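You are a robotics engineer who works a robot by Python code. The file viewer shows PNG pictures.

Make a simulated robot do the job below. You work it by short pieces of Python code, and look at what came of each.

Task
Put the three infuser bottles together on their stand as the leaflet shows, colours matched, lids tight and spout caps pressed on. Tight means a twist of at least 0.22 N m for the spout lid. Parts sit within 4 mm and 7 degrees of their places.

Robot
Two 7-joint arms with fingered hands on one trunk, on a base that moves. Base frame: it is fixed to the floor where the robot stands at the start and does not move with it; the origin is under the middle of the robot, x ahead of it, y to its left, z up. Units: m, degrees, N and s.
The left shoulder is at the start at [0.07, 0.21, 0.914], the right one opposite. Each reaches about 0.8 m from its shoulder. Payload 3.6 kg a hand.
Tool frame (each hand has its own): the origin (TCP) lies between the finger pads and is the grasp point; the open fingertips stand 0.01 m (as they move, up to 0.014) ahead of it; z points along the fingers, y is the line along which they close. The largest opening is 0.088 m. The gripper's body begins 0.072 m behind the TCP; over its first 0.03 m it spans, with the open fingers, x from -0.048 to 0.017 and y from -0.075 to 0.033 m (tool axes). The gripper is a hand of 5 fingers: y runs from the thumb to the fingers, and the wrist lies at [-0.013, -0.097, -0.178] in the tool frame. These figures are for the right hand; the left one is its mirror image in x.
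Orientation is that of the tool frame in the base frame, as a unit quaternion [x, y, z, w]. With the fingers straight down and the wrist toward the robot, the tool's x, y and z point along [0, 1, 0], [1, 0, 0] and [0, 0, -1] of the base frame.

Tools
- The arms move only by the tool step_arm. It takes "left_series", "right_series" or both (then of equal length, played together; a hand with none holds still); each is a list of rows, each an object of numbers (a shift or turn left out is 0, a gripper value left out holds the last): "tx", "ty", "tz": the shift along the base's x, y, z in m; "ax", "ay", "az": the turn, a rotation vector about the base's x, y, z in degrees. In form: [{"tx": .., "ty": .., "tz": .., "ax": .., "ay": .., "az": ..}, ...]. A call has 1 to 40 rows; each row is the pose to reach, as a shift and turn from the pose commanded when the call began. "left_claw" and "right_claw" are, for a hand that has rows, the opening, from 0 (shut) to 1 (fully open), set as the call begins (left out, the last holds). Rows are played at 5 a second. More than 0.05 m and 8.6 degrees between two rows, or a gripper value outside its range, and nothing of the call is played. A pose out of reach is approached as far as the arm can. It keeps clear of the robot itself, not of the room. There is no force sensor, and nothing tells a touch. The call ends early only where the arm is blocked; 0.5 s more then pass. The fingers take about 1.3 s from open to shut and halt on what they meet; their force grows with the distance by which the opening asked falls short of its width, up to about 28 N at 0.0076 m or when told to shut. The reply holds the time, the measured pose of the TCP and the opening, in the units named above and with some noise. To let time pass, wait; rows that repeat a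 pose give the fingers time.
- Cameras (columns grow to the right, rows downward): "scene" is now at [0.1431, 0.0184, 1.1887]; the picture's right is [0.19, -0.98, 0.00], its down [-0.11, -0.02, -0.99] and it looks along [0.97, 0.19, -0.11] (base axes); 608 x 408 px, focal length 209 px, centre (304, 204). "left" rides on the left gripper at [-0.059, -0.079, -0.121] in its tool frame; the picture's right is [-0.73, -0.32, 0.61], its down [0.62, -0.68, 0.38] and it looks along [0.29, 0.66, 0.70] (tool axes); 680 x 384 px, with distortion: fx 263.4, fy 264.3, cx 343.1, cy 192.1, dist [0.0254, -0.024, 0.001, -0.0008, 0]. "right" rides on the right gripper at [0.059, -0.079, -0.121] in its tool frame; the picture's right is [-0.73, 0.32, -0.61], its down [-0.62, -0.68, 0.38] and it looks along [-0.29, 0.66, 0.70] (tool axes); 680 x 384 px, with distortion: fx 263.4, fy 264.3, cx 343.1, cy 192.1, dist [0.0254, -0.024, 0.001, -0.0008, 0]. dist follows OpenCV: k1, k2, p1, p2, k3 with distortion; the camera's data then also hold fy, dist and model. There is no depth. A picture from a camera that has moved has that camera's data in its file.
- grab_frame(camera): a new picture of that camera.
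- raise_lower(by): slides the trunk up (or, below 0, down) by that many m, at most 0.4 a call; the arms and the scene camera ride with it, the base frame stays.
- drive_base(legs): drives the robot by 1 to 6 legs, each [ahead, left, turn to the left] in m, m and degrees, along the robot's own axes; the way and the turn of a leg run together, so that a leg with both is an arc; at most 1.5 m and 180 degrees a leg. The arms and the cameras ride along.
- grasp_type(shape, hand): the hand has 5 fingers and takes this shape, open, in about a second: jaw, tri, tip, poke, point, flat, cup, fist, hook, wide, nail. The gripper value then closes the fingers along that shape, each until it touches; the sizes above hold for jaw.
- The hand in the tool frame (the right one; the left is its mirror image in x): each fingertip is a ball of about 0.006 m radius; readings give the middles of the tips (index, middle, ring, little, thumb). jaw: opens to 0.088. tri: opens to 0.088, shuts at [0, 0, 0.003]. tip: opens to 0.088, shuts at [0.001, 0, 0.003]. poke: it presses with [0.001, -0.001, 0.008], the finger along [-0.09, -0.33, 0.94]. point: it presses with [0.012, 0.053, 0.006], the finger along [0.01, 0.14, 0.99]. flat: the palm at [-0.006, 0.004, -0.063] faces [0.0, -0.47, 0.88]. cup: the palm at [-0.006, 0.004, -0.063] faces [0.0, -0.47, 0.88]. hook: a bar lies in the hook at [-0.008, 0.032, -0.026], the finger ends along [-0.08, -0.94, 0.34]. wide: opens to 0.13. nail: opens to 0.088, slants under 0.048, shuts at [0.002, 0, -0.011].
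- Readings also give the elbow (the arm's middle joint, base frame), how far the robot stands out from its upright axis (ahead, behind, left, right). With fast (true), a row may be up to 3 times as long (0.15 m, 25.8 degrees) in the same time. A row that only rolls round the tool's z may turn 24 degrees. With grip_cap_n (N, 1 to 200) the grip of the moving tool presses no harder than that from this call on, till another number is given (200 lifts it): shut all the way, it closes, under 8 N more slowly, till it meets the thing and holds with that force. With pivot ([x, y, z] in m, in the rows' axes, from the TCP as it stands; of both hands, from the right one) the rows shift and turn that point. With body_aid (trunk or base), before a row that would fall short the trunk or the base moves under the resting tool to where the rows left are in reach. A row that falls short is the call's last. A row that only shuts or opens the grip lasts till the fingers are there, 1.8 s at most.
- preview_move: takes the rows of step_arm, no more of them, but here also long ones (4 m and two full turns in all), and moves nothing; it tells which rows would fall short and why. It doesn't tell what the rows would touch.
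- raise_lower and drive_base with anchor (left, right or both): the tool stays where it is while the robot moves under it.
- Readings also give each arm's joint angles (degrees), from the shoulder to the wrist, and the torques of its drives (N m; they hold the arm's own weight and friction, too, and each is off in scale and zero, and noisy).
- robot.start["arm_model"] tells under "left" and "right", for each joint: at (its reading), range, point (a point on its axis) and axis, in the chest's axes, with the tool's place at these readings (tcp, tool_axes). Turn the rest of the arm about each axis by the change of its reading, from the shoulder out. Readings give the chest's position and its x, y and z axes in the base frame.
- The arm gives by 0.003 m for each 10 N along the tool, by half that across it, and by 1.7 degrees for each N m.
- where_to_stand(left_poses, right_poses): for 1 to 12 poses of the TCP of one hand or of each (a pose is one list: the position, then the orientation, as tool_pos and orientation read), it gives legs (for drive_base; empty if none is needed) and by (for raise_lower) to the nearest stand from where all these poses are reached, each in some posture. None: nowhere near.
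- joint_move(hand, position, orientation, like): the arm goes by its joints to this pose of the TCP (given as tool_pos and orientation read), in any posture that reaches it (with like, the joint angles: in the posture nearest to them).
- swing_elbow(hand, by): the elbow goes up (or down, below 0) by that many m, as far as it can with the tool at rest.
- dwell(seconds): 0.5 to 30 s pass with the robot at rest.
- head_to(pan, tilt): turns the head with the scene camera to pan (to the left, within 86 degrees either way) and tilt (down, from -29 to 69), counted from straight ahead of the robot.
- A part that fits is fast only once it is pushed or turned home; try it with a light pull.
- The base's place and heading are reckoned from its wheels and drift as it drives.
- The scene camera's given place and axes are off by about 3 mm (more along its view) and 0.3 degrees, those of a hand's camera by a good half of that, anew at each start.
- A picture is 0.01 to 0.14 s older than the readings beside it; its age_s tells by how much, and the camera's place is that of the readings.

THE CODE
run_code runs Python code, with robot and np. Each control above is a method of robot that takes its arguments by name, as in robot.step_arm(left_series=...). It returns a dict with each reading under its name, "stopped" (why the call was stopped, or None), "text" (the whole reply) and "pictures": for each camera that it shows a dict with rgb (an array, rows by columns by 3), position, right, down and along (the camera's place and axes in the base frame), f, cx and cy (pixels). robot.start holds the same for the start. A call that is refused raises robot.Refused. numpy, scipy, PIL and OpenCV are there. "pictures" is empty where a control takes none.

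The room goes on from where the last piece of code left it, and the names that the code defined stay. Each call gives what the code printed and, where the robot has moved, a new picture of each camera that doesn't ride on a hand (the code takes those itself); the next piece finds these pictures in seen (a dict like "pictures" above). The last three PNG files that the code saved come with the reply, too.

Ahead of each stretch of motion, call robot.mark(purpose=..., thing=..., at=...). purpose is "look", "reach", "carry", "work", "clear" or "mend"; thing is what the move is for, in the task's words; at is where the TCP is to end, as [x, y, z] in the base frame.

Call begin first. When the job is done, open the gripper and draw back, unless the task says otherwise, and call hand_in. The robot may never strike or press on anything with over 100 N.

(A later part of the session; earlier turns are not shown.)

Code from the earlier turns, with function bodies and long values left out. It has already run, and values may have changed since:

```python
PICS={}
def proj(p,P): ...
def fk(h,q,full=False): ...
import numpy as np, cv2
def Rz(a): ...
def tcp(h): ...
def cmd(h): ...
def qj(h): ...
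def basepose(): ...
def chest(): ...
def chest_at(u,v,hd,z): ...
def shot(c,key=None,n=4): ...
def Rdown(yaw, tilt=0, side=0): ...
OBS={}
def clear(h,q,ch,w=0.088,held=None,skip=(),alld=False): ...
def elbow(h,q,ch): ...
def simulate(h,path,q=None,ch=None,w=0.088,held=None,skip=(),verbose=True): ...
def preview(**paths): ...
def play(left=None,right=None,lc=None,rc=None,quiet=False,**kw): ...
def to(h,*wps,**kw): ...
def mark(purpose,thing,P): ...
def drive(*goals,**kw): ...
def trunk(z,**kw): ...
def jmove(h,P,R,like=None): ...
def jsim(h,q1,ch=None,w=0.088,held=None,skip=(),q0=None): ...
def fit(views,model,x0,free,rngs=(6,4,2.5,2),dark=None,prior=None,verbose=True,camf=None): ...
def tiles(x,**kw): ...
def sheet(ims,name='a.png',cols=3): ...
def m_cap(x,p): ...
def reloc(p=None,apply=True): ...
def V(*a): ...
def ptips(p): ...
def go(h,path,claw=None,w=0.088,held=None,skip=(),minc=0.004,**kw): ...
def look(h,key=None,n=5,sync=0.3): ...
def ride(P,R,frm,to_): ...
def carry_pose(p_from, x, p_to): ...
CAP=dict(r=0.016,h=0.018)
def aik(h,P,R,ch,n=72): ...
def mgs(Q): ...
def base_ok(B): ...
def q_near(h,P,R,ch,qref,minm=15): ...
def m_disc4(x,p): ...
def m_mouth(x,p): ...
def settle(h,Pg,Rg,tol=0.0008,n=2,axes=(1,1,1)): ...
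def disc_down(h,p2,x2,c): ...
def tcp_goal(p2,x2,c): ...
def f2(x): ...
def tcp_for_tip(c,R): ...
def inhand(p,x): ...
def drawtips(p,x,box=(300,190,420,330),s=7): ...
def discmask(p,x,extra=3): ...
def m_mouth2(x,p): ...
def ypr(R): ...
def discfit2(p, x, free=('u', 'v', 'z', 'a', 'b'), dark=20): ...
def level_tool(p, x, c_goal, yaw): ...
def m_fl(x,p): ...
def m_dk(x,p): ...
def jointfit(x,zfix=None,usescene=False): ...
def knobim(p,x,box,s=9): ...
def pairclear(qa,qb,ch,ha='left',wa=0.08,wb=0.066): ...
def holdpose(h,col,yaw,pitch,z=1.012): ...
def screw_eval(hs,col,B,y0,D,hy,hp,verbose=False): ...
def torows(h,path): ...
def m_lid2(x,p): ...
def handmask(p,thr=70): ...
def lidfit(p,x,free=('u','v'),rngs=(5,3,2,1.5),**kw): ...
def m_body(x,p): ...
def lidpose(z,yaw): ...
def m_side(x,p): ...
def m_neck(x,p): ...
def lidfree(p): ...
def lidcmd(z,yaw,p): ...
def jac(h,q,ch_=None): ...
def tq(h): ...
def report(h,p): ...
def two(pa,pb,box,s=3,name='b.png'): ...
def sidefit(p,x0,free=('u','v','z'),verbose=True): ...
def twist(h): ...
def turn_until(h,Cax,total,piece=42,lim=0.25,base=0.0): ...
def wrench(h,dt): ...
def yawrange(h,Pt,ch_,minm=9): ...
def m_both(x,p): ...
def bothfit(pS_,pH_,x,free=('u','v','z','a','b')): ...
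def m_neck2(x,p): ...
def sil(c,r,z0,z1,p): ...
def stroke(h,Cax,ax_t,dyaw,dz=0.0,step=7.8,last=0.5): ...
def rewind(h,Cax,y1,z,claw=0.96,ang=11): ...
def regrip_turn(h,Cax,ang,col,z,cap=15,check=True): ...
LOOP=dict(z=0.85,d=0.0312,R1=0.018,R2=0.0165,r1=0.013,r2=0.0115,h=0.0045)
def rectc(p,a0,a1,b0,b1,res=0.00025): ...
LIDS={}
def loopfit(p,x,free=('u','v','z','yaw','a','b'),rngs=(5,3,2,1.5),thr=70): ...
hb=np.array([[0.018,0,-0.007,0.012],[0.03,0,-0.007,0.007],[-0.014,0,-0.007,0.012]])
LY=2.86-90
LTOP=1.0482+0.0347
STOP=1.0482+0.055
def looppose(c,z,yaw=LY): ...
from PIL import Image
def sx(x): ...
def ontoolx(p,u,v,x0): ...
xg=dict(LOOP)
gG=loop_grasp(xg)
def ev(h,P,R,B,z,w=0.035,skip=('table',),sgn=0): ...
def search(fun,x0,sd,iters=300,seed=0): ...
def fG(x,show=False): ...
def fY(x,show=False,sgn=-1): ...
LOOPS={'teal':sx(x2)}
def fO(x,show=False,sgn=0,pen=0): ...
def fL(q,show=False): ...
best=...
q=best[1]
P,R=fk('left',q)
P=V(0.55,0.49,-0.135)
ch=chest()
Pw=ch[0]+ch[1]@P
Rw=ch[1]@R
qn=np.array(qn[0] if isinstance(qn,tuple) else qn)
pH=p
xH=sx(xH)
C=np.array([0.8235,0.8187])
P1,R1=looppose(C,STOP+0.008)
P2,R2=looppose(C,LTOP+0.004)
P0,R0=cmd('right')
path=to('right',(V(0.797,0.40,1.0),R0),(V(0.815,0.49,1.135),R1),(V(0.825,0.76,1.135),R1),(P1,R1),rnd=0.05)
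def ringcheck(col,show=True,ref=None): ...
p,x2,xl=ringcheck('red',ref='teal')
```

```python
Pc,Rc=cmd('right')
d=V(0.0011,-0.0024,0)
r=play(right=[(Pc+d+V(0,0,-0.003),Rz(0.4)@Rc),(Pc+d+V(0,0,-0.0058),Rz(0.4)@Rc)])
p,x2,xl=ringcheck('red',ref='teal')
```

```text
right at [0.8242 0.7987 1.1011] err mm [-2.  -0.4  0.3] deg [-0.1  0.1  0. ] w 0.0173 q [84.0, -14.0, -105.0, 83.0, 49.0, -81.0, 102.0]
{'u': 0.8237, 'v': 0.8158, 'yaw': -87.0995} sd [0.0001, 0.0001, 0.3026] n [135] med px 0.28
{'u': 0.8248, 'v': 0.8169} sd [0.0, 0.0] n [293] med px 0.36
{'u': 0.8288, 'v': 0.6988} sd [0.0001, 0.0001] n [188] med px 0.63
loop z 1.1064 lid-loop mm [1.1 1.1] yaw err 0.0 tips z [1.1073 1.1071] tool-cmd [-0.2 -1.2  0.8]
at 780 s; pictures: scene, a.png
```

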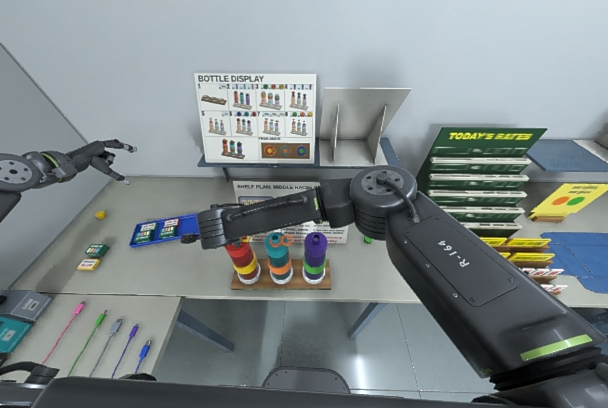

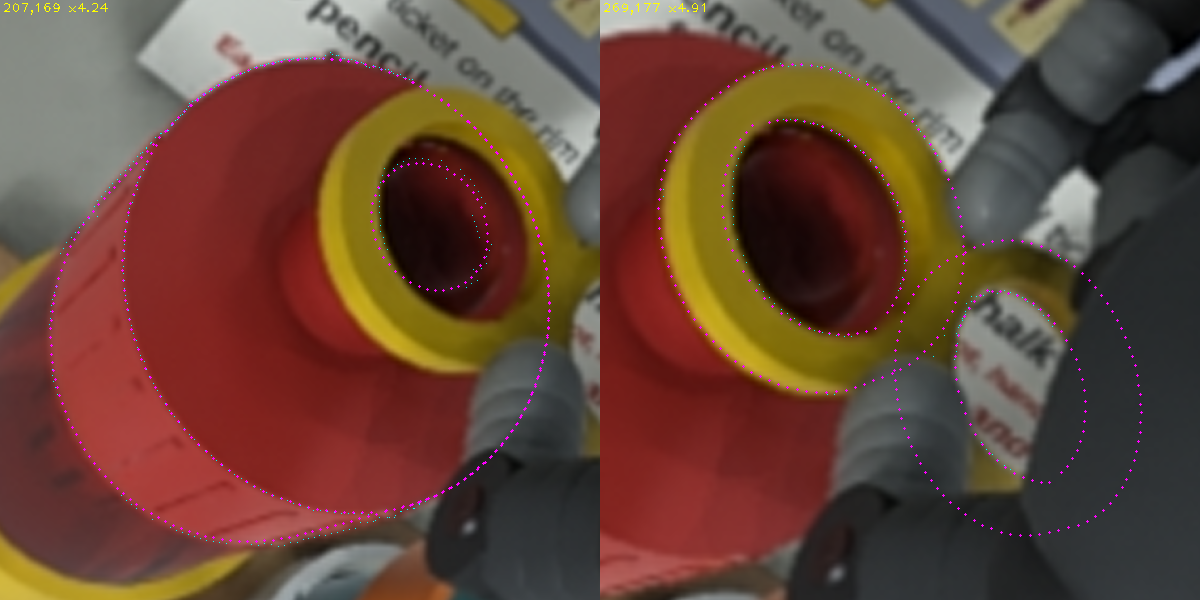

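```python
Pc,Rc=cmd('right')
d=V(0.0009,0.0006,0)
path=[(Pc+d+V(0,0,-z),Rc) for z in (0.0015,0.005,0.010,0.015,0.019,0.021)]
t=preview(right=path)['text']
if t.startswith('every'):
    r=play(right=path)
    p,x2,xl=ringcheck('red',ref='teal')
```

```text
preview: every row is in reach
right fingertips at the last pose, as now bent (base frame): [[1.165, -0.019, 1.09], [1.147, -0.016, 1.127], [1.137, -0.026, 1.133], [1.13, -0.034, 1.137], [1.143, 0.0, 1.09]]
right at [0.8254 0.7969 1.08  ] err mm [-1.6 -2.4 -0.1] deg [-0.   0.1  0. ] w 0.0173 q [79.0, -14.0, -104.0, 81.0, 44.0, -80.0, 101.0]
{'u': 0.8245, 'v': 0.8154, 'yaw': -85.809} sd [0.0001, 0.0001, 0.4285] n [37] med px 0.12
{'u': 0.8252, 'v': 0.8159} sd [0.0, 0.0] n [358] med px 0.21
{'u': 0.8281, 'v': 0.7009} sd [0.0001, 0.0001] n [101] med px 0.26
loop z 1.0849 lid-loop mm [0.8 0.5] yaw err 1.3 tips z [1.0858 1.0855] tool-cmd [-0.1 -1.2  0.2]
at 781 s; pictures: scene, a.png
```

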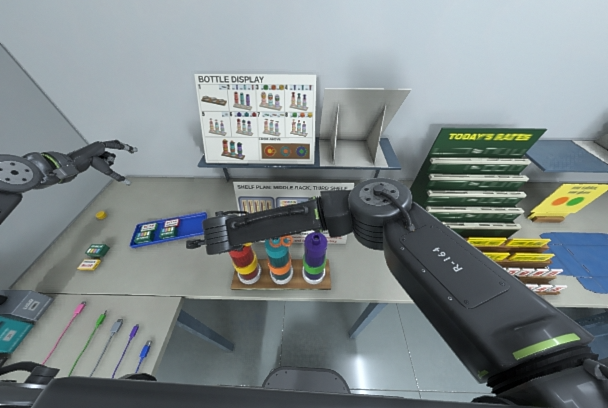

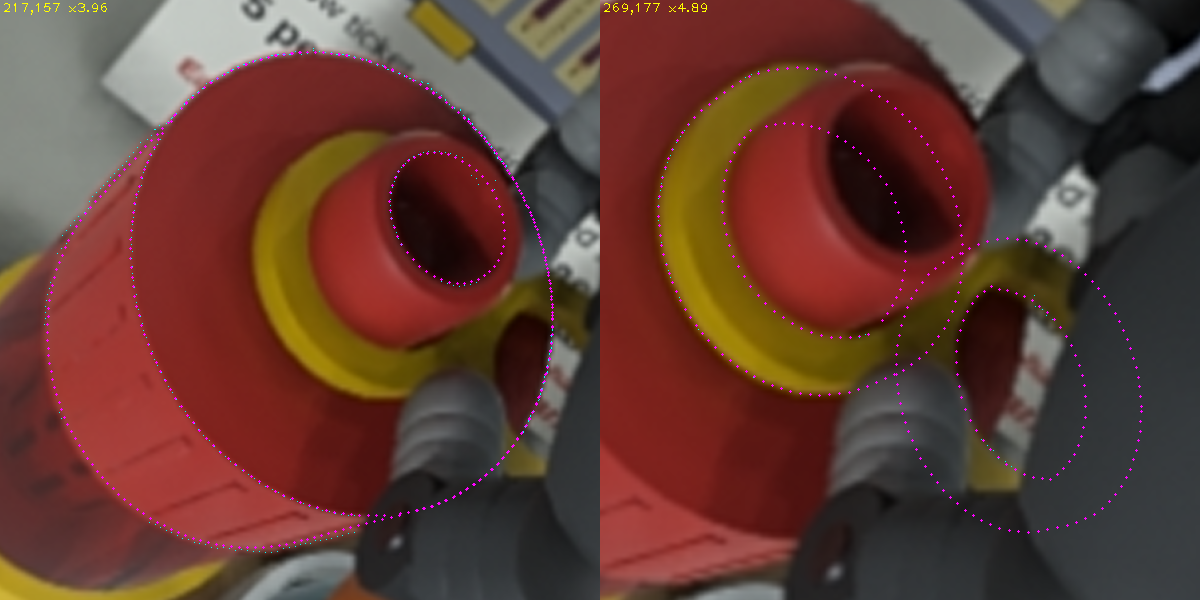

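```python
Pc,Rc=cmd('right')
path=to('right',(Pc+V(0,0,0.012),Rc),(Pc+V(0,0,0.03),Rc),(Pc+V(-0.002,-0.025,0.055),Rc),rnd=0.012,step=0.02)
mark('clear','yellow loop',path[-1][0])
r=play(right=[(Pc,Rc)],rc=0.38)
t=preview(right=path)['text']
if t.startswith('every'): r=play(right=path)
p=look('right')
def placed(p,col,lc):
    xl=lidfit(p,dict(sx(LIDS[col])),free=('u','v'))
    x0=dict(LOOP); x0.update(u=xl['u'],v=xl['v'],z=LTOP,yaw=LY,a=0,b=0,col=lc)
    x2=loopfit(p,x0,free=('u','v','yaw')); x3=loopfit(p,x2,free=('u','v','yaw','a','b'))
    print(col,'off mm',np.round([1000*(x2['u']-xl['u']),1000*(x2['v']-xl['v'])],1),'yaw err',round(x2['yaw']-LY,1))
    return xl,x2
xl,x2=placed(p,'red','yellow'); xl_,x2_=placed(p,'teal','orange')
ims=[]
for xx in (x2,x2_):
    t=tiles(xx,size=600); ims+= t if isinstance(t,list) else [t]
sheet(ims,cols=2)
```

```text
right at [0.8257 0.7966 1.0795] err mm [-1.3 -2.1 -0.7] deg [-0.   0.1  0. ] w 0.0328 q [79.0, -14.0, -105.0, 81.0, 44.0, -80.0, 101.0]
preview: every row is in reach
right fingertips at the last pose, as now bent (base frame): [[1.154, -0.043, 1.144], [1.128, -0.033, 1.174], [1.117, -0.042, 1.181], [1.11, -0.048, 1.186], [1.118, -0.013, 1.145]]
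right at [0.8235 0.7729 1.1352] err mm [-1.5 -0.8 -0. ] deg [-0.   0.1  0. ] w 0.0333 q [89.0, -9.0, -105.0, 91.0, 52.0, -81.0, 104.0]
{'u': 0.8244, 'v': 0.8168} sd [0.0, 0.0] n [402] med px 0.22
{'u': 0.824, 'v': 0.8153, 'yaw': -83.9966} sd [0.0002, 0.0001, 0.4633] n [126] med px 0.18
{'u': 0.8245, 'v': 0.8158, 'yaw': -86.1096, 'a': -2.3995, 'b': -0.5375} sd [0.0003, 0.0002, 0.8185, 0.9366, 0.8929] n [128] med px 0.18
red off mm [-0.4 -1.6] yaw err 3.1
{'u': 0.8281, 'v': 0.6993} sd [0.0001, 0.0001] n [131] med px 0.17
{'u': 0.8293, 'v': 0.6984, 'yaw': -83.9539} sd [0.0001, 0.0001, 0.349] n [117] med px 0.27
{'u': 0.829, 'v': 0.6991, 'yaw': -83.9523, 'a': -1.0982, 'b': 0.3214} sd [0.0002, 0.0004, 0.3789, 0.681, 1.1634] n [115] med px 0.25
teal off mm [ 1.2 -0.9] yaw err 3.2
at 784 s; pictures: scene, a.png
```

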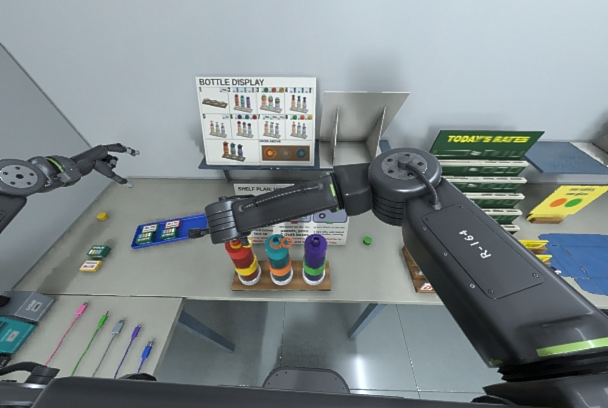

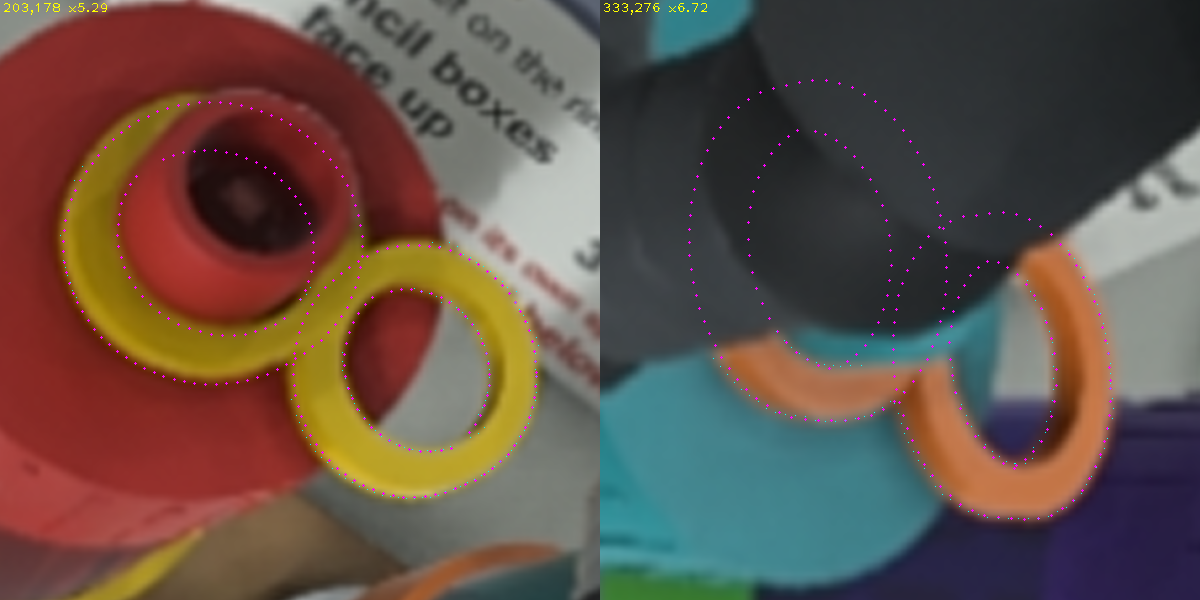

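```python
LOOPS['red']=sx(x2)
B1=(0.526,0.538,25)
for z in (1.2,1.15,1.1,1.05):
  for side in (-11,):
    ch1=chest_at(*B1,z)
    Q=np.array(aik('right',V(gG[0],gG[1],0.8445),Rdown(79.5,0,side),ch1)); m=mgs(Q)
    print(z,side)
    for q,mm in list(zip(Q,m))[::2]:
        if q[5]<0 and mm>3: print('  ',np.round(q),round(mm),clear('right',q,ch1,0.035,skip=('table',)),np.round(elbow('right',q,ch1),2))
```

```text
1.2 -11
   [ 39.  36.  -5.  52.  64. -74. -79.] 7 (0.018, 'shelf', 'wrist') [0.92 0.29 1.02]
   [ 40.  40. -15.  52.  73. -70. -77.] 11 (0.018, 'shelf', 'wrist') [0.92 0.28 1.03]
   [ 42.  44. -25.  52.  81. -66. -76.] 15 (0.018, 'shelf', 'wrist') [0.92 0.26 1.05]
   [ 45.  48. -37.  52.  90. -61. -76.] 20 (0.017, 'shelf', 'fore') [0.93 0.25 1.06]
   [ 49.  51. -49.  52.  99. -57. -76.] 24 (0.013, 'shelf', 'fore') [0.93 0.25 1.08]
   [ 55.  54. -63.  52. 109. -52. -77.] 29 (0.009, 'shelf', 'fore') [0.94 0.24 1.1 ]
   [ 62.  55. -78.  52. 119. -48. -80.] 33 (0.005, 'shelf', 'fore') [0.94 0.24 1.11]
   [ 70.  55. -93.  52. 130. -44. -83.] 27 (0.002, 'shelf', 'fore') [0.95 0.24 1.13]
   [  77.   55. -108.   52.  143.  -41.  -88.] 17 (-0.004, 'shelf', 'fore') [0.95 0.25 1.15]
   [  84.   53. -122.   52.  156.  -39.  -94.] 6 (-0.009, 'shelf', 'fore') [0.96 0.25 1.16]
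   [  92.   16.  144.   52.  -88.  -62. -136.] 3 (-0.025, 'shelf', 'fore') [0.99 0.41 1.19]
   [  89.   13.  135.   52.  -79.  -67. -135.] 12 (-0.023, 'shelf', 'fore') [0.98 0.42 1.18]
   [  86.   10.  127.   52.  -70.  -71. -134.] 10 (-0.019, 'shelf', 'fore') [0.98 0.43 1.16]
   [  82.    8.  119.   52.  -62.  -75. -132.] 6 (-0.014, 'shelf', 'fore') [0.98 0.44 1.15]
1.15 -11
   [ 41.  42. -13.  59.  71. -76. -71.] 5 (0.018, 'digits', 'elbow') [0.92 0.27 0.99]
   [ 43.  47. -23.  59.  79. -71. -70.] 10 (0.018, 'shelf', 'wrist') [0.92 0.25 1.01]
   [ 46.  51. -34.  59.  87. -66. -69.] 15 (0.017, 'shelf', 'wrist') [0.93 0.24 1.03]
   [ 52.  55. -47.  59.  96. -61. -70.] 20 (0.017, 'shelf', 'wrist') [0.93 0.23 1.05]
   [ 59.  58. -62.  59. 105. -56. -71.] 25 (0.015, 'shelf', 'fore') [0.93 0.22 1.07]
   [ 67.  59. -78.  59. 115. -51. -73.] 30 (0.01, 'shelf', 'fore') [0.94 0.22 1.09]
   [ 77.  60. -95.  59. 126. -47. -76.] 30 (0.006, 'shelf', 'fore') [0.94 0.22 1.11]
   [  86.   59. -112.   59.  138.  -43.  -81.] 21 (0.001, 'shelf', 'fore') [0.95 0.23 1.13]
   [  94.   56. -127.   59.  151.  -40.  -87.] 10 (-0.005, 'shelf', 'fore') [0.95 0.24 1.15]
   [  99.   13.  138.   59.  -86.  -67. -135.] 9 (-0.023, 'shelf', 'fore') [0.98 0.42 1.17]
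   [  95.    9.  130.   59.  -78.  -72. -134.] 9 (-0.02, 'shelf', 'fore') [0.98 0.44 1.16]
   [  91.    6.  121.   59.  -70.  -76. -133.] 5 (-0.014, 'shelf', 'fore') [0.98 0.45 1.14]
1.1 -11
   [ 48.  51. -28.  64.  83. -74. -65.] 7 (-0.003, 'digits', 'elbow') [0.93 0.24 0.98]
   [ 53.  56. -40.  64.  91. -68. -64.] 13 (0.015, 'digits', 'elbow') [0.93 0.23 1.  ]
   [ 60.  59. -54.  64. 100. -63. -65.] 18 (0.012, 'rates', 'elbow') [0.93 0.22 1.03]
   [ 69.  62. -71.  64. 109. -58. -66.] 23 (0.011, 'rates', 'elbow') [0.94 0.21 1.05]
   [ 80.  62. -89.  64. 119. -53. -69.] 28 (0.012, 'shelf', 'fore') [0.94 0.21 1.07]
   [  91.   62. -107.   64.  130.  -48.  -73.] 28 (0.008, 'shelf', 'fore') [0.94 0.22 1.09]
   [ 100.   59. -124.   64.  142.  -44.  -78.] 18 (0.003, 'shelf', 'fore') [0.95 0.22 1.12]
   [ 107.   56. -139.   64.  155.  -42.  -85.] 7 (-0.002, 'shelf', 'fore') [0.95 0.23 1.14]
   [ 109.   15.  144.   64.  -99.  -63. -133.] 3 (-0.021, 'shelf', 'fore') [0.98 0.41 1.17]
   [ 106.   11.  136.   64.  -90.  -69. -133.] 11 (-0.019, 'shelf', 'fore') [0.98 0.43 1.16]
   [ 102.    8.  128.   64.  -82.  -74. -133.] 7 (-0.016, 'shelf', 'fore') [0.98 0.44 1.15]
   [ -63.  143.   -1.   64. -147.  -43. -117.] 3 (-0.017, 'shelf', 'fore') [0.97 0.31 1.19]
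1.05 -11
   [ 58.  57. -41.  66.  91. -73. -61.] 8 (-0.014, 'digits', 'elbow') [0.93 0.22 0.97]
   [ 66.  61. -56.  66. 100. -67. -61.] 14 (0.008, 'digits', 'elbow') [0.93 0.21 1.  ]
   [ 76.  63. -74.  66. 109. -62. -63.] 19 (0.005, 'rates', 'elbow') [0.94 0.21 1.02]
   [ 88.  64. -93.  66. 118. -57. -65.] 24 (0.007, 'rates', 'elbow') [0.94 0.21 1.04]
   [ 100.   63. -112.   66.  129.  -52.  -69.] 28 (0.012, 'shelf', 'fore') [0.94 0.21 1.07]
   [ 109.   60. -129.   66.  140.  -48.  -74.] 18 (0.007, 'shelf', 'fore') [0.94 0.22 1.09]
   [ 116.   56. -143.   66.  153.  -45.  -80.] 4 (0.003, 'shelf', 'fore') [0.94 0.23 1.11]
   [ 116.   14.  142.   66. -103.  -65. -129.] 5 (-0.015, 'shelf', 'fore') [0.97 0.41 1.16]
   [ 112.   10.  134.   66.  -94.  -71. -130.] 10 (-0.013, 'shelf', 'fore') [0.97 0.43 1.14]
   [ 108.    7.  126.   66.  -86.  -76. -130.] 5 (-0.01, 'shelf', 'fore') [0.97 0.45 1.13]
   [ -55.  141.    1.   66. -158.  -44. -108.] 5 (-0.01, 'shelf', 'fore') [0.95 0.29 1.16]
   [ -55.  147.   -8.   66. -145.  -47. -115.] 5 (-0.012, 'shelf', 'fore') [0.96 0.32 1.17]
at 784 s; pictures: none, as the robot has not moved
```

```python
A=tuple(basepose()); print(A)
RG=Rdown(79.5,0,-11)
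Ppre=V(0.95,0.35,1.12)
Pa,Ra=ride(Ppre,RG,B1+(1.39,),(A[0],A[1],A[2],1.39)); print(Pa,ypr(Ra))
Pc,Rc=cmd('right')
path=to('right',(V(0.82,0.52,1.14),Rdown(25)),(Pa,Ra),rnd=0.08,step=0.045)
q=simulate('right',path,w=0.035)
print(preview(right=path)['text'][:200])
print([base_ok(tuple(np.array(A[:3])+(np.array(B1)-np.array(A[:3]))*s)+(1.39,)) for s in np.linspace(0,1.1,12)])
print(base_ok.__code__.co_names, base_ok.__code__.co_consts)
```

```text
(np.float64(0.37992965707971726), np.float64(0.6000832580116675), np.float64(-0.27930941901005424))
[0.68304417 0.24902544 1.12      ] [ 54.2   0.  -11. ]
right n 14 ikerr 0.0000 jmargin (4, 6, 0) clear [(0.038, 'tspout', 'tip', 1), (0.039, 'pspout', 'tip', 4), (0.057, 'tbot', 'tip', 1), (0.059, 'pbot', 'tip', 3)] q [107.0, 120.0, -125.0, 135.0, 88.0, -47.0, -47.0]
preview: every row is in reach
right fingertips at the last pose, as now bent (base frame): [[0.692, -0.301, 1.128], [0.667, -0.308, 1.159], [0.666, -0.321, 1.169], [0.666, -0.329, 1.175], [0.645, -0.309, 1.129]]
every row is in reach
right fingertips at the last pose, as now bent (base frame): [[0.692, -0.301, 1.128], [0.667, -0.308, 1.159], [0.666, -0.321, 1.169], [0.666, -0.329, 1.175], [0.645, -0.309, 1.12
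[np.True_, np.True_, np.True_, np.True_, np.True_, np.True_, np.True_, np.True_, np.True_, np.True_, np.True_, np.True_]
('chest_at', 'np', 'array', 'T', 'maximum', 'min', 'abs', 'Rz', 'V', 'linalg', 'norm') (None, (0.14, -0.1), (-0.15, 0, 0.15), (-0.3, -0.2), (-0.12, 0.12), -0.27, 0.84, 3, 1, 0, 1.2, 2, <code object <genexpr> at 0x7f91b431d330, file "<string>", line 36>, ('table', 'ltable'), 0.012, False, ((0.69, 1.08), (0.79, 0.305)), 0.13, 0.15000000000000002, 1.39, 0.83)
at 784 s; pictures: scene
```

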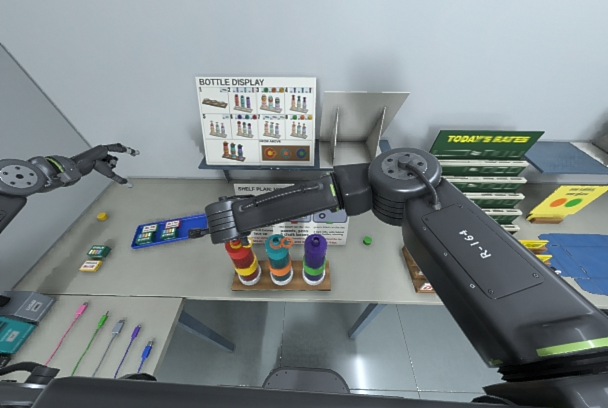

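```python
Ppre=V(1.02,0.345,1.12)
Pa,Ra=ride(Ppre,RG,B1+(1.39,),(A[0],A[1],A[2],1.39))
path=to('right',(V(0.82,0.52,1.14),Rdown(25)),(Pa,Ra),rnd=0.08,step=0.045)
mark('reach','green loop',V(gG[0],gG[1],0.8445))
r=go('right',path,claw=0.40,w=0.035)
print(np.round(elbow('right',qj('right'),chest()),3))
print([clear('right',qj('right'),chest_at(*(np.array(A[:3])+(np.array(B1)-np.array(A[:3]))*s),1.39),0.035) for s in (0.25,0.5,0.75,1)], clear('right',qj('right'),chest_at(*B1,1.2),0.035))
print([clear('left',qj('left'),chest_at(*(np.array(A[:3])+(np.array(B1)-np.array(A[:3]))*s),1.39),0.08) for s in (0.5,1)], clear('left',qj('left'),chest_at(*B1,1.2),0.08))
```

```text
right n 14 ikerr 0.0000 jmargin (4, 6, 0) clear [(0.038, 'tspout', 'tip', 1), (0.04, 'pspout', 'tip', 4), (0.057, 'tbot', 'tip', 1), (0.059, 'pbot', 'tip', 3)] q [115.0, 109.0, -130.0, 122.0, 95.0, -47.0, -51.0]
right at [0.7439 0.2134 1.118 ] err mm [-0.3 -1.2 -2. ] deg [ 0.2 -0.  -0. ] w 0.0349 q [104.0, 106.0, -123.0, 122.0, 97.0, -41.0, -52.0]
[0.392 0.087 1.376]
[(0.188, 'digits', 'tip'), (0.18, 'digits', 'tip'), (0.14, 'board', 'curl'), (0.081, 'board', 'fing')] (0.05, 'gcap', 'tip')
[(0.185, 'CHEST', 'upper'), (0.185, 'CHEST', 'upper')] (0.182, 'till', 'palm')
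at 788 s; pictures: scene
```

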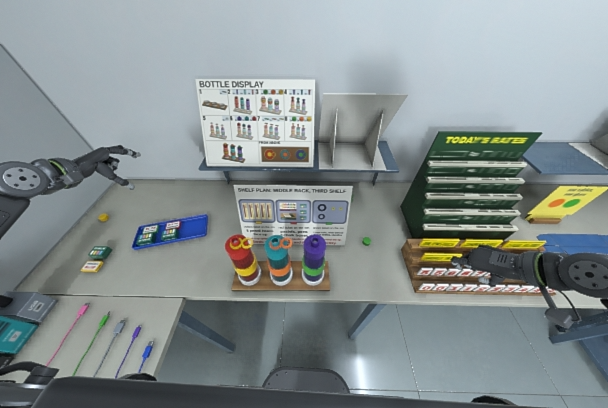

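```python
print(chest()[0],basepose())
r=drive(B1)
print(reloc())
print(chest()[0],basepose(),tcp('right')[0],ypr(tcp('right')[1]))
```

```text
[0.38322983 0.59881879 1.4073    ] [ 0.37992966  0.60008326 -0.27930942]
base [ 0.533  0.533 24.821]
drift [-0.0023  0.0014 -0.0677] n 239 med 0.04
[-0.00228391  0.00144527 -0.06768019]
[0.52893742 0.53781637 1.4067    ] [ 0.53093525  0.53515955 24.75301039] [1.01958559 0.34149147 1.122     ] [ 79.3   0.2 -10.9]
at 791 s; pictures: scene
```

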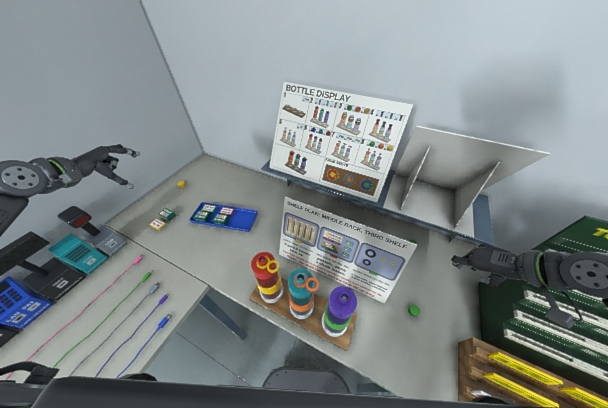

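```python
print(clear('right',qj('right'),chest_at(*basepose(),1.2),0.035),clear('left',qj('left'),chest_at(*basepose(),1.2),0.08))
r=trunk(1.2)
print(chest()[0],tcp('right')[0],qj('right'),np.round(elbow('right',qj('right'),chest()),3))
p=look('right')
Image.fromarray(p['rgb']).resize((1360,768),Image.LANCZOS).save('a.png')
xG=loopfit(p,xg,free=('u','v','yaw'),rngs=(8,5,3,2,1.5))
t=tiles(xG,size=500,pad=20); sheet(t,name='b.png',cols=1)
```

```text
(0.053, 'gcap', 'tip') (0.186, 'CHEST', 'upper')
chest z 1.2023
[0.52999362 0.53758305 1.2023    ] [1.02013983 0.34091458 0.9166    ] [ 105.2  106.6 -124.   121.5   96.9  -41.4  -51.6] [0.755 0.078 1.17 ]
{'u': 1.2698, 'v': 0.4081, 'yaw': -931.4492} sd [0.0019, 0.0026, 21.8236] n [18] med px 0.22
at 794 s; pictures: scene, a.png, b.png
```

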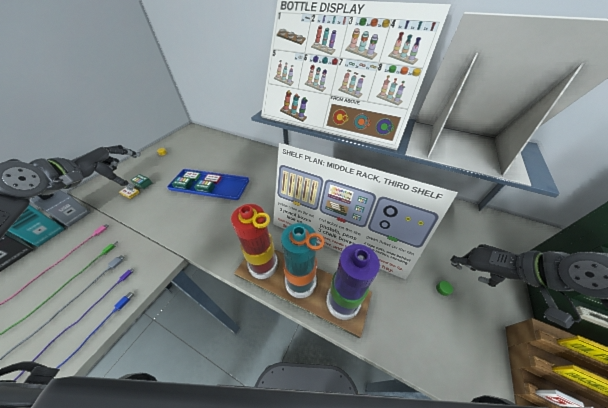

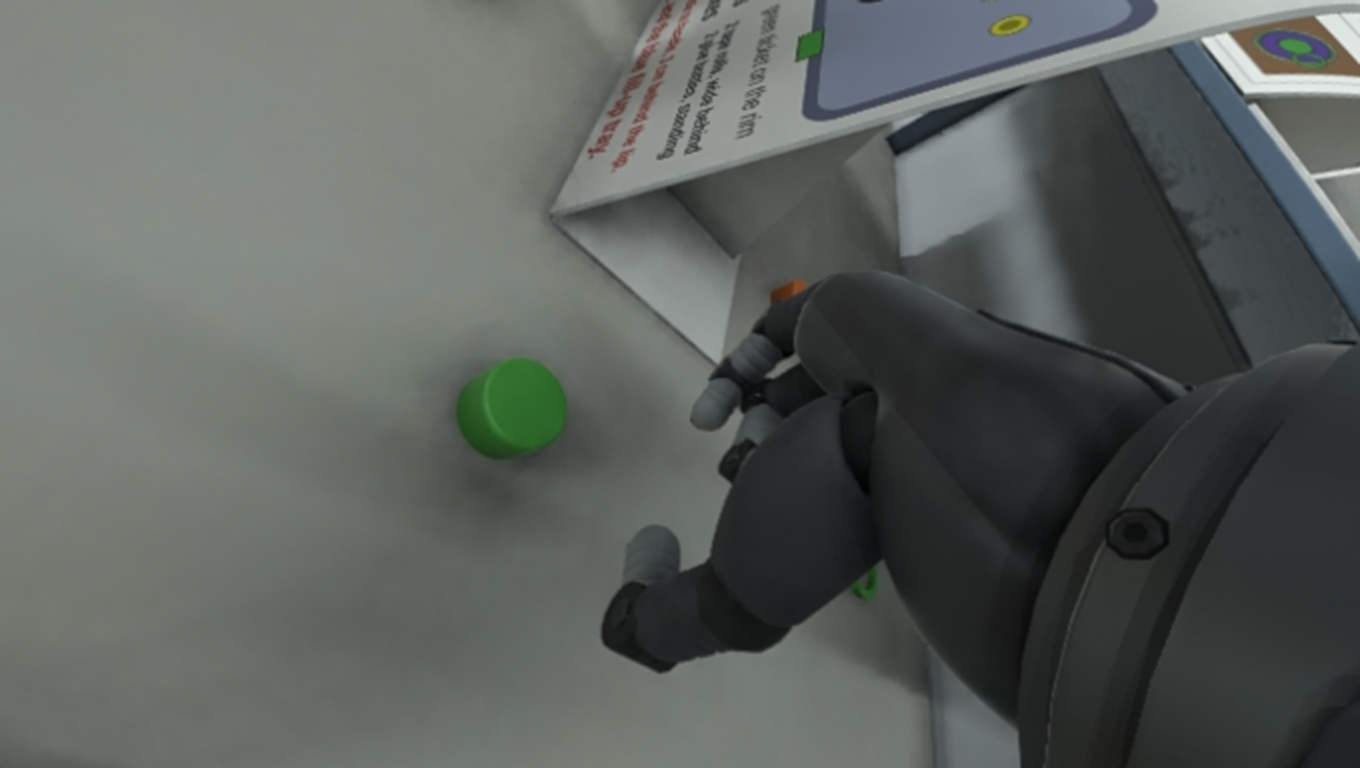

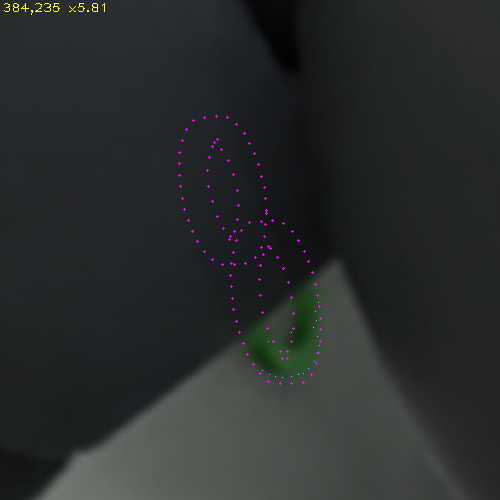

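```python
import cv2
def overlay(p,keys,s=2):
    im=cv2.resize(p['rgb'],None,fx=s,fy=s,interpolation=cv2.INTER_CUBIC).copy()
    im=np.clip(255*(im/255.)**0.65,0,255).astype(np.uint8)
    for k in keys:
        o=OBS[k]
        if o[0]!='b': continue
        c,hf,R=o[1],o[2],o[3]
        for ax in range(3):
            for s1 in (-1,1):
                for s2 in (-1,1):
                    pts=np.zeros((40,3)); oth=[i for i in range(3) if i!=ax]
                    pts[:,ax]=np.linspace(-1,1,40)*hf[ax]; pts[:,oth[0]]=s1*hf[oth[0]]; pts[:,oth[1]]=s2*hf[oth[1]]
                    W_=c+pts@R.T
                    ok=((W_-p['position'])@p['along'])>0.45*np.linalg.norm(W_-p['position'],axis=1)
                    if ok.any():
                        for a in proj(p,W_[ok]): cv2.circle(im,(int((a[0]+.5)*s),int((a[1]+.5)*s)),1,(255,0,255),-1)
    return im
ps=shot('scene')
Image.fromarray(overlay(ps,['shelf','post1','post2'],3)[150:900,700:1824]).save('a.png')
print({k:type(v) for k,v in PICS.items()}.keys())
for k,nm in (('behind','b.png'),('loops_r','c.png')):
    pp=PICS[k]; print(k,pp['position'],pp['along'])
    Image.fromarray(overlay(pp,['shelf','post1','post2'])).save(nm)
```

```text
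dict_keys(['s0', 'l0', 'r0', 's1', 's2', 'l2', 'r2', 's3', 'ws2', 'ws3', 'wl2', 'wr2', 's4', 'l4', 'r4', 'r5', 's5', 'r6', 'r7', 'r8', 'r9', 'ws0', 'ws1', 'wr0', 'r10', 'r11', 'r12', 'r13', 'r14', 'r15', 's6', 'l6', 's7', 'l7', 's8', 'l8', 'l9', 'l10', 'l11', 's9', 'l12', 'l13', 'l14', 'l15', 'l16', 'l17', 'l18', 's10', 'l19', 'l20', 'l21', 'l22', 's11', 'l23', 'l24', 'l25', 'l26', 'l27', 'r16', 'r17', 'l30', 'l31', 's13', 'l32', 'l33', 's14', 'l34', 's15', 'l35', 'l36', 's16', 'l37', 'l38', 'l39', 's17', 'l40', 'l41', 'l42', 's18', 'l43', 'l44', 'l45', 's19', 'r20', 's20', 'r21', 'r22', 'l46', 's21', 'l47', 'behind', 'strainers_done', 'farleft', 'loops_r'])
behind [1.18726237 0.73209747 1.00357738] [ 0.63536194 -0.26846642 -0.72404488]
loops_r [0.77629102 0.32064775 1.09977947] [ 0.71839806  0.0192416  -0.69536609]
at 794 s; pictures: a.png, b.png, c.png
```

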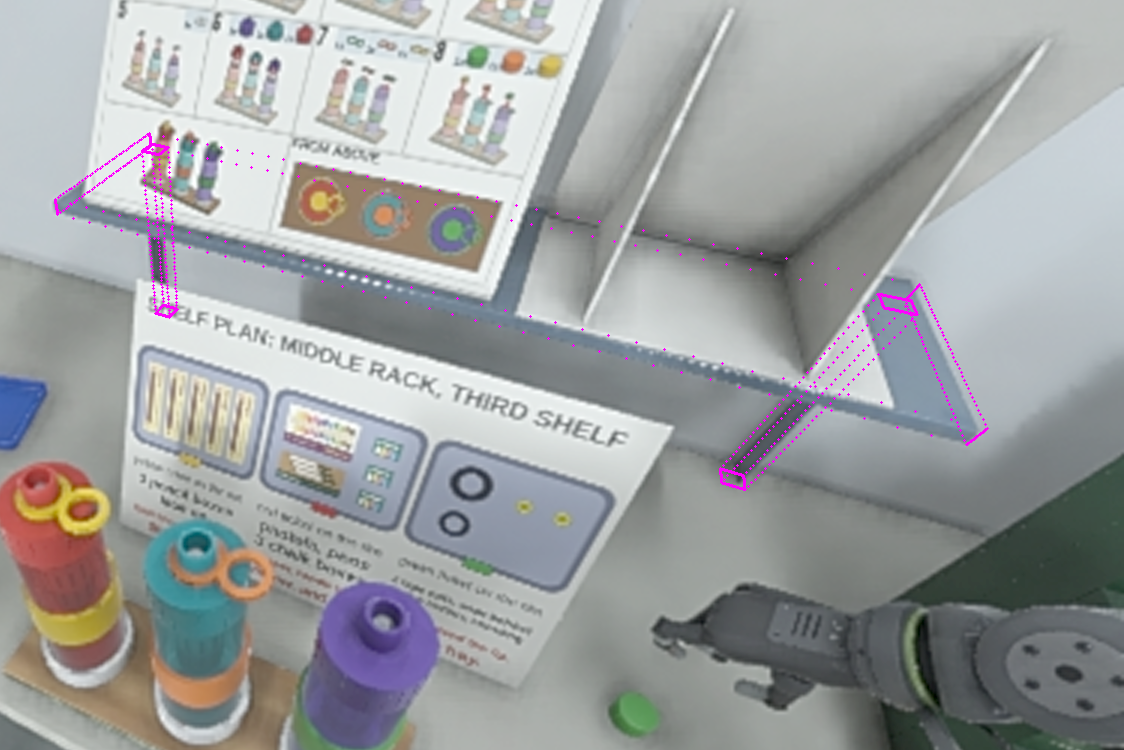

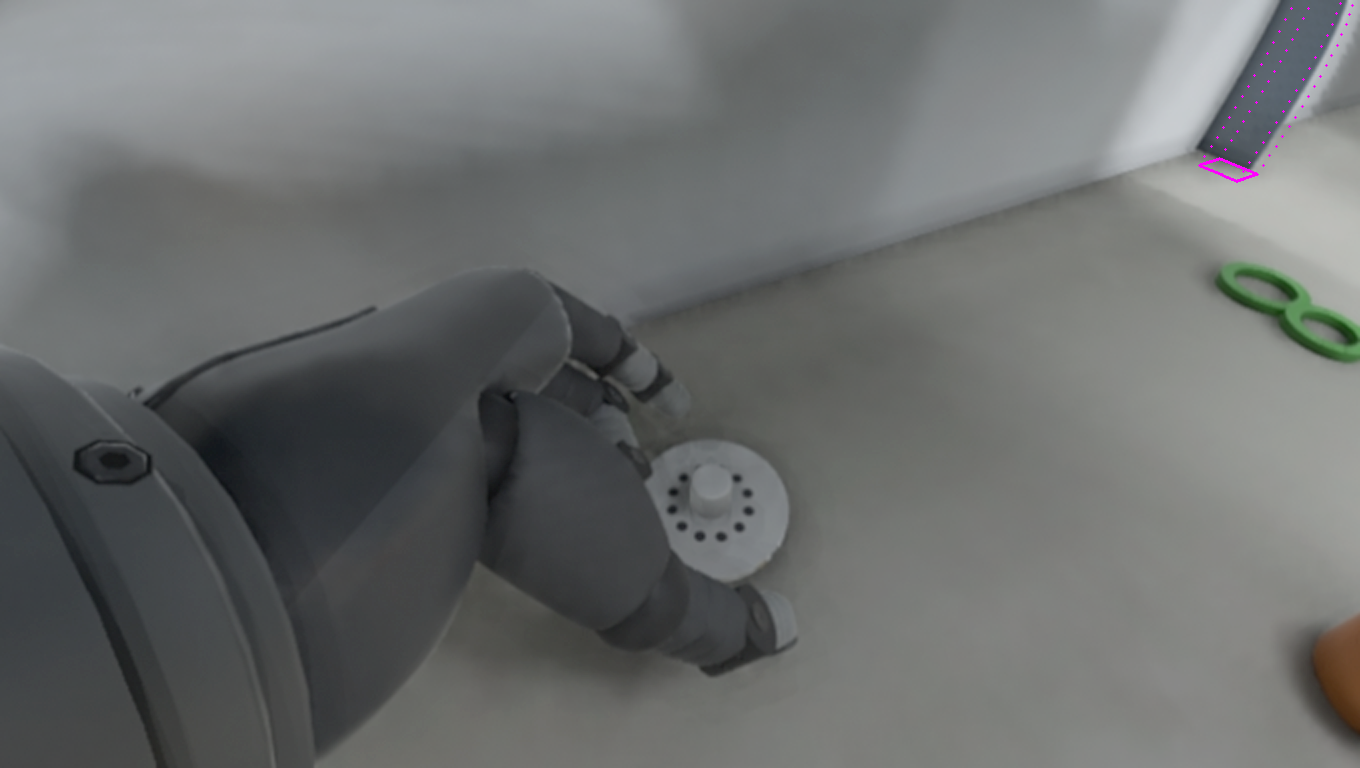

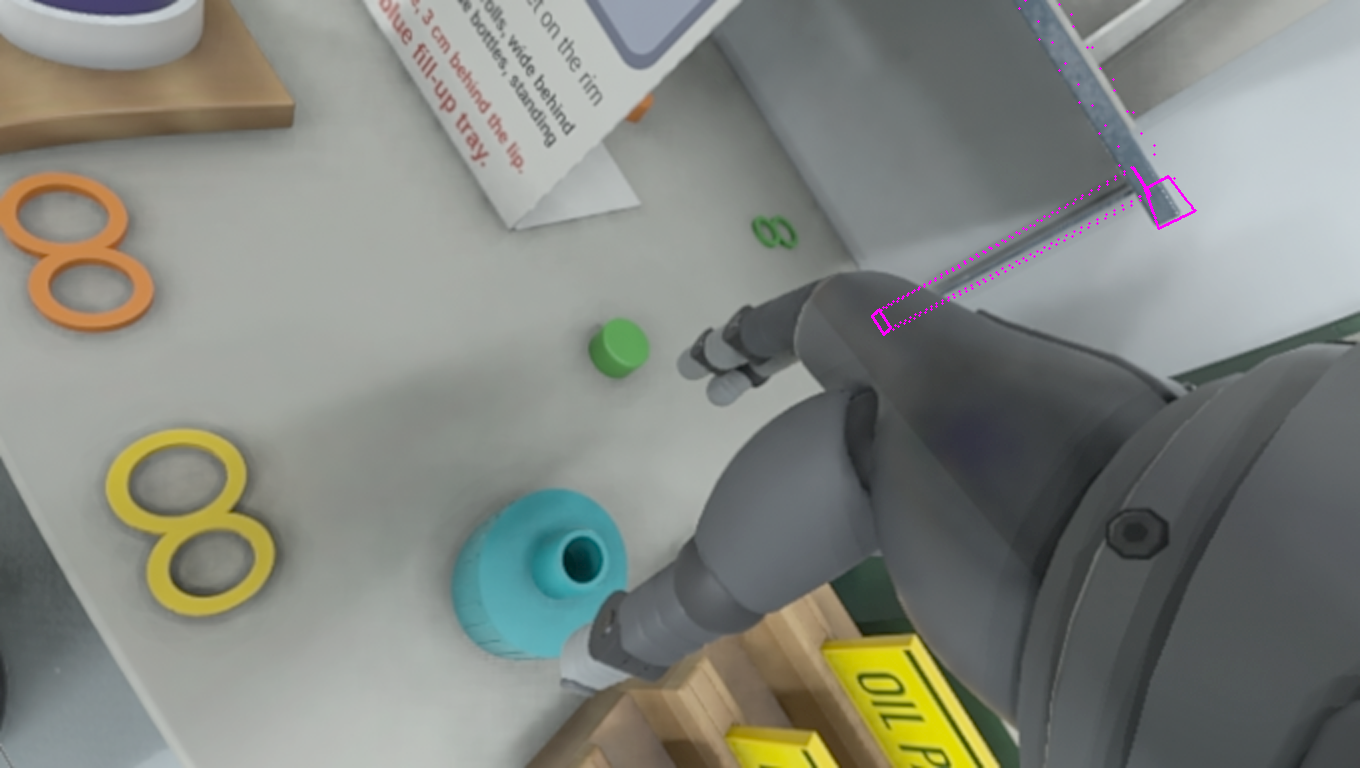

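```python
ch=chest()
RG1=Rdown(79.5,10,-11)
PG=V(gG[0],gG[1],0.8445)
for nm,P,R in (('mid',V(1.13,0.385,0.872),RG1),('hover',V(gG[0]-0.005,gG[1],0.865),RG1),('pick',PG,RG)):
    Q=np.array(aik('right',P,R,ch)); m=mgs(Q); print(nm)
    for q,mm in list(zip(Q,m))[::3]:
        if q[5]<0 and mm>8 and q[2]<30: print('  ',np.round(q),round(mm),clear('right',q,ch,0.04,skip=('table',)),np.round(elbow('right',q,ch),2))
path=to('right',(V(1.07,0.36,0.895),Rdown(79.5,5,-11)),(V(1.13,0.385,0.872),RG1),rnd=0.03,step=0.03)
simulate('right',path,w=0.04)
```

```text
mid
   [  2.  49.   8.  92.  86. -67. -68.] 14 (0.016, 'rates', 'fore') [0.81 0.18 1.01]
   [  1.  60.  -2.  92.  96. -56. -68.] 25 (0.011, 'rates', 'fore') [0.82 0.15 1.05]
   [  5.  70. -17.  92. 108. -45. -71.] 36 (0.011, 'rates', 'fore') [0.84 0.13 1.09]
   [ 26.  79. -48.  92. 124. -35. -79.] 32 (0.016, 'rates', 'fore') [0.85 0.13 1.14]
   [  87.   80. -119.   92.  147.  -28.  -94.] 13 (0.022, 'rates', 'fore') [0.88 0.14 1.18]
   [ -57.  125.   -2.   92. -132.  -32. -154.] 9 (0.038, 'rates', 'fore') [0.93 0.22 1.27]
hover
   [ 36.  41.  -8.  54.  81. -72. -83.] 9 (0.016, 'shelf', 'wrist') [0.91 0.26 1.03]
   [ 38.  47. -23.  54.  94. -65. -83.] 16 (0.016, 'shelf', 'wrist') [0.91 0.24 1.05]
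   [ 44.  53. -41.  54. 108. -58. -84.] 23 (0.014, 'shelf', 'fore') [0.92 0.23 1.07]
   [ 53.  57. -62.  54. 124. -52. -88.] 29 (0.008, 'shelf', 'fore') [0.93 0.22 1.1 ]
   [ 65.  59. -86.  54. 141. -46. -94.] 18 (0.002, 'shelf', 'fore') [0.94 0.22 1.13]
pick
   [ 39.  38. -10.  53.  68. -72. -78.] 9 (0.018, 'shelf', 'wrist') [0.92 0.28 1.03]
   [ 41.  44. -25.  53.  81. -65. -76.] 16 (0.018, 'shelf', 'wrist') [0.92 0.26 1.05]
   [ 47.  50. -43.  53.  94. -59. -76.] 22 (0.015, 'shelf', 'fore') [0.93 0.25 1.07]
   [ 55.  54. -63.  53. 108. -52. -77.] 29 (0.009, 'shelf', 'fore') [0.94 0.24 1.1 ]
   [ 66.  55. -85.  53. 124. -46. -81.] 32 (0.003, 'shelf', 'fore') [0.94 0.24 1.12]
   [  77.   55. -108.   53.  143.  -41.  -88.] 17 (-0.004, 'shelf', 'fore') [0.95 0.24 1.15]
right n 6 ikerr 0.0000 jmargin (12, 5, 5) clear [(0.024, 'rates', 'fore', 4), (0.046, 'shelf', 'wrist', 5), (0.048, 'table', 'curl', 5), (0.054, 'gcap', 'tip', 0)] q [95.0, 79.0, -129.0, 92.0, 152.0, -26.0, -97.0]
at 794 s; pictures: none, as the robot has not moved
```

```python
RG1=Rdown(79.5,7,-11)
path=to('right',(V(1.07,0.38,0.895),Rdown(79.5,3,-11)),(V(1.14,0.407,0.870),RG1),rnd=0.03,step=0.03)
r=go('right',path,claw=0.5,w=0.044,minc=0.015)
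print(np.round(elbow('right',qj('right'),chest()),3),clear('right',qj('right'),chest(),0.044,skip=('table',)),chest()[0])
p=look('right')
Image.fromarray(p['rgb']).resize((1360,768),Image.LANCZOS).save('a.png')
```

```text
right n 6 ikerr 0.0000 jmargin (15, 3, 2) clear [(0.034, 'shelf', 'wrist', 5), (0.038, 'rates', 'fore', 5), (0.043, 'easel', 'wrist', 5), (0.046, 'table', 'curl', 5)] q [93.0, 75.0, -126.0, 92.0, 142.0, -24.0, -85.0]
right at [1.1385 0.4083 0.8667] err mm [-1.5  1.3 -3.3] deg [ 0.   0.1 -0.1] w 0.0422 q [92.0, 76.0, -124.0, 93.0, 138.0, -24.0, -82.0]
[0.89  0.151 1.186] (0.038, 'rates', 'fore') [0.52937009 0.53823206 1.1984    ]
at 796 s; pictures: scene, a.png
```

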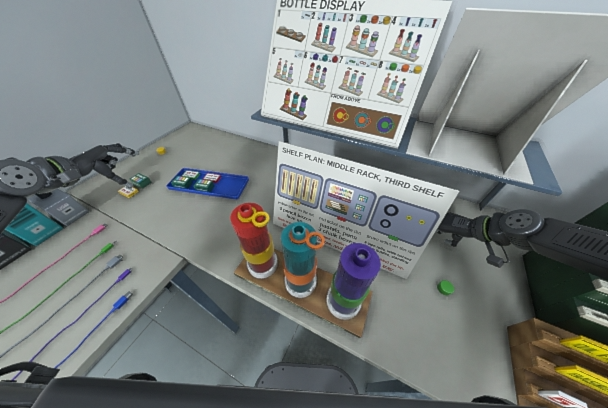

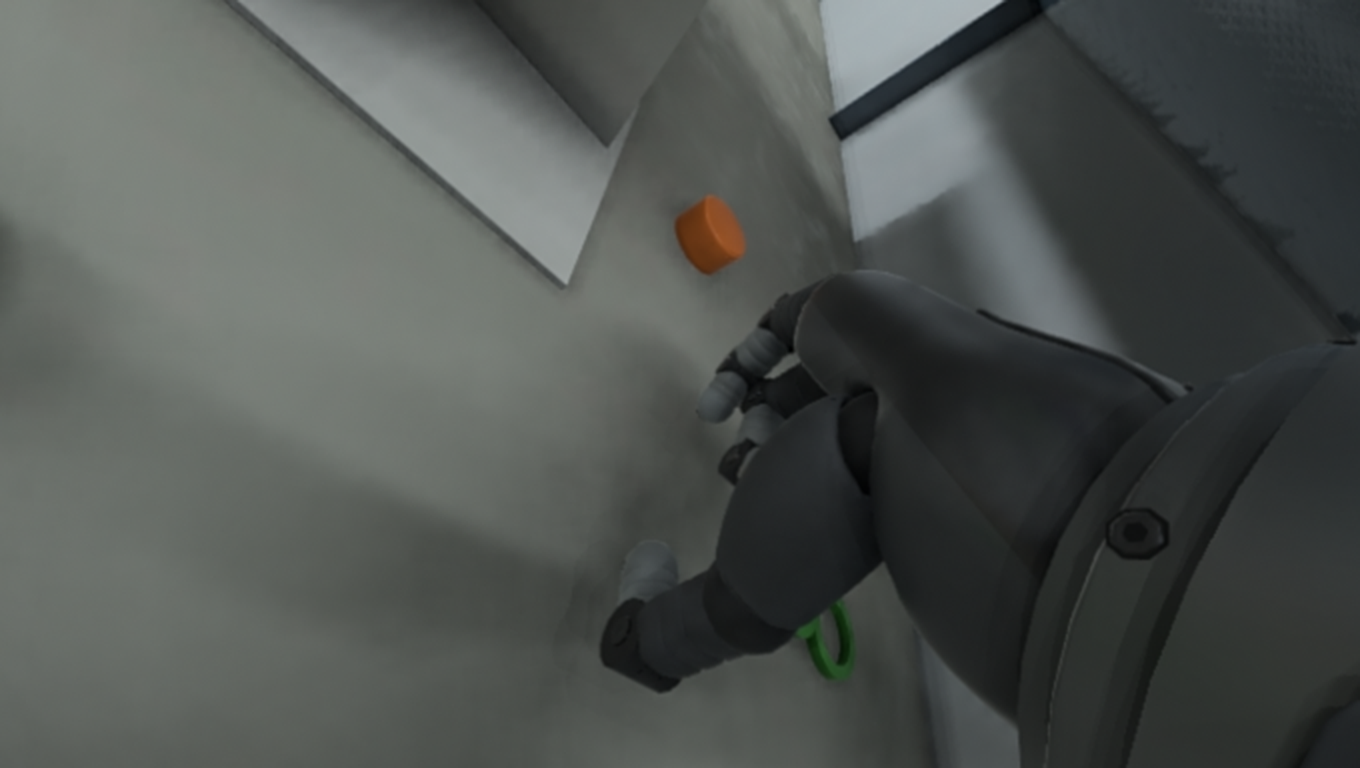

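```python
xo=dict(CAP); xo.update(u=1.1454,v=0.5522,z=0.85,col='orange',a=0,b=0)
try:
    xo=fit([p],m_cap,xo,('u','v')); xo2=fit([p],m_cap,xo,('u','v','r','h'))
    t=tiles(xo,size=500,pad=20); sheet(t,name='b.png',cols=1)
except Exception as e: print('ERR',repr(e))
ch=chest(); P,R=tcp('right')
Q=np.array(aik('right',P,R,ch,n=144)); m=mgs(Q)
for q,mm in list(zip(Q,m))[::3]:
    if q[5]<0 and mm>3 and q[2]<30: print('  ',np.round(q),round(mm),clear('right',q,ch,0.04,skip=('table',)),np.round(elbow('right',q,ch),3))
```

```text
{'u': 1.1452, 'v': 0.5536} sd [0.0002, 0.0003] n [75] med px 0.14
{'u': 1.1451, 'v': 0.5533, 'r': 0.016, 'h': 0.0185} sd [0.0002, 0.0003, 0.0001, 0.0002] n [76] med px 0.09
   [  8.  40.   9.  92.  73. -75. -65.] 6 (-0.002, 'digits', 'elbow') [0.822 0.22  0.974]
   [  8.  45.   4.  92.  77. -70. -63.] 11 (0.01, 'digits', 'elbow') [0.825 0.201 0.99 ]
   [  7.  51.  -1.  92.  82. -65. -62.] 16 (0.024, 'digits', 'elbow') [0.829 0.184 1.009]
   [  8.  56.  -7.  92.  87. -59. -62.] 22 (0.023, 'rates', 'fore') [0.834 0.17  1.029]
   [ 10.  61. -13.  92.  92. -54. -62.] 27 (0.024, 'rates', 'fore') [0.841 0.158 1.051]
   [ 13.  66. -22.  92.  98. -48. -62.] 33 (0.026, 'rates', 'fore') [0.848 0.15  1.074]
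   [ 20.  71. -34.  92. 104. -43. -64.] 38 (0.027, 'rates', 'fore') [0.857 0.144 1.097]
   [ 32.  75. -50.  92. 111. -38. -66.] 43 (0.028, 'rates', 'fore') [0.866 0.142 1.121]
   [ 51.  77. -74.  92. 119. -33. -70.] 36 (0.03, 'rates', 'fore') [0.875 0.144 1.145]
   [  75.   77. -103.   92.  130.  -28.  -76.] 28 (0.033, 'rates', 'fore') [0.885 0.148 1.168]
   [  95.   75. -128.   92.  143.  -24.  -85.] 17 (0.036, 'shelf', 'wrist') [0.895 0.156 1.19 ]
   [ -60.  124.    7.   92. -145.  -24. -141.] 6 (0.036, 'shelf', 'wrist') [0.935 0.215 1.261]
   [ -59.  129.    1.   92. -131.  -27. -150.] 7 (0.036, 'shelf', 'wrist') [0.944 0.236 1.273]
   [ -59.  134.   -4.   92. -121.  -32. -157.] 7 (0.036, 'shelf', 'wrist') [0.952 0.258 1.282]
   [ -60.  139.   -9.   92. -112.  -37. -161.] 6 (0.036, 'shelf', 'wrist') [0.959 0.281 1.289]
   [ -61.  144.  -13.   92. -105.  -42. -164.] 5 (0.036, 'shelf', 'wrist') [0.965 0.306 1.292]
at 796 s; pictures: b.png
```

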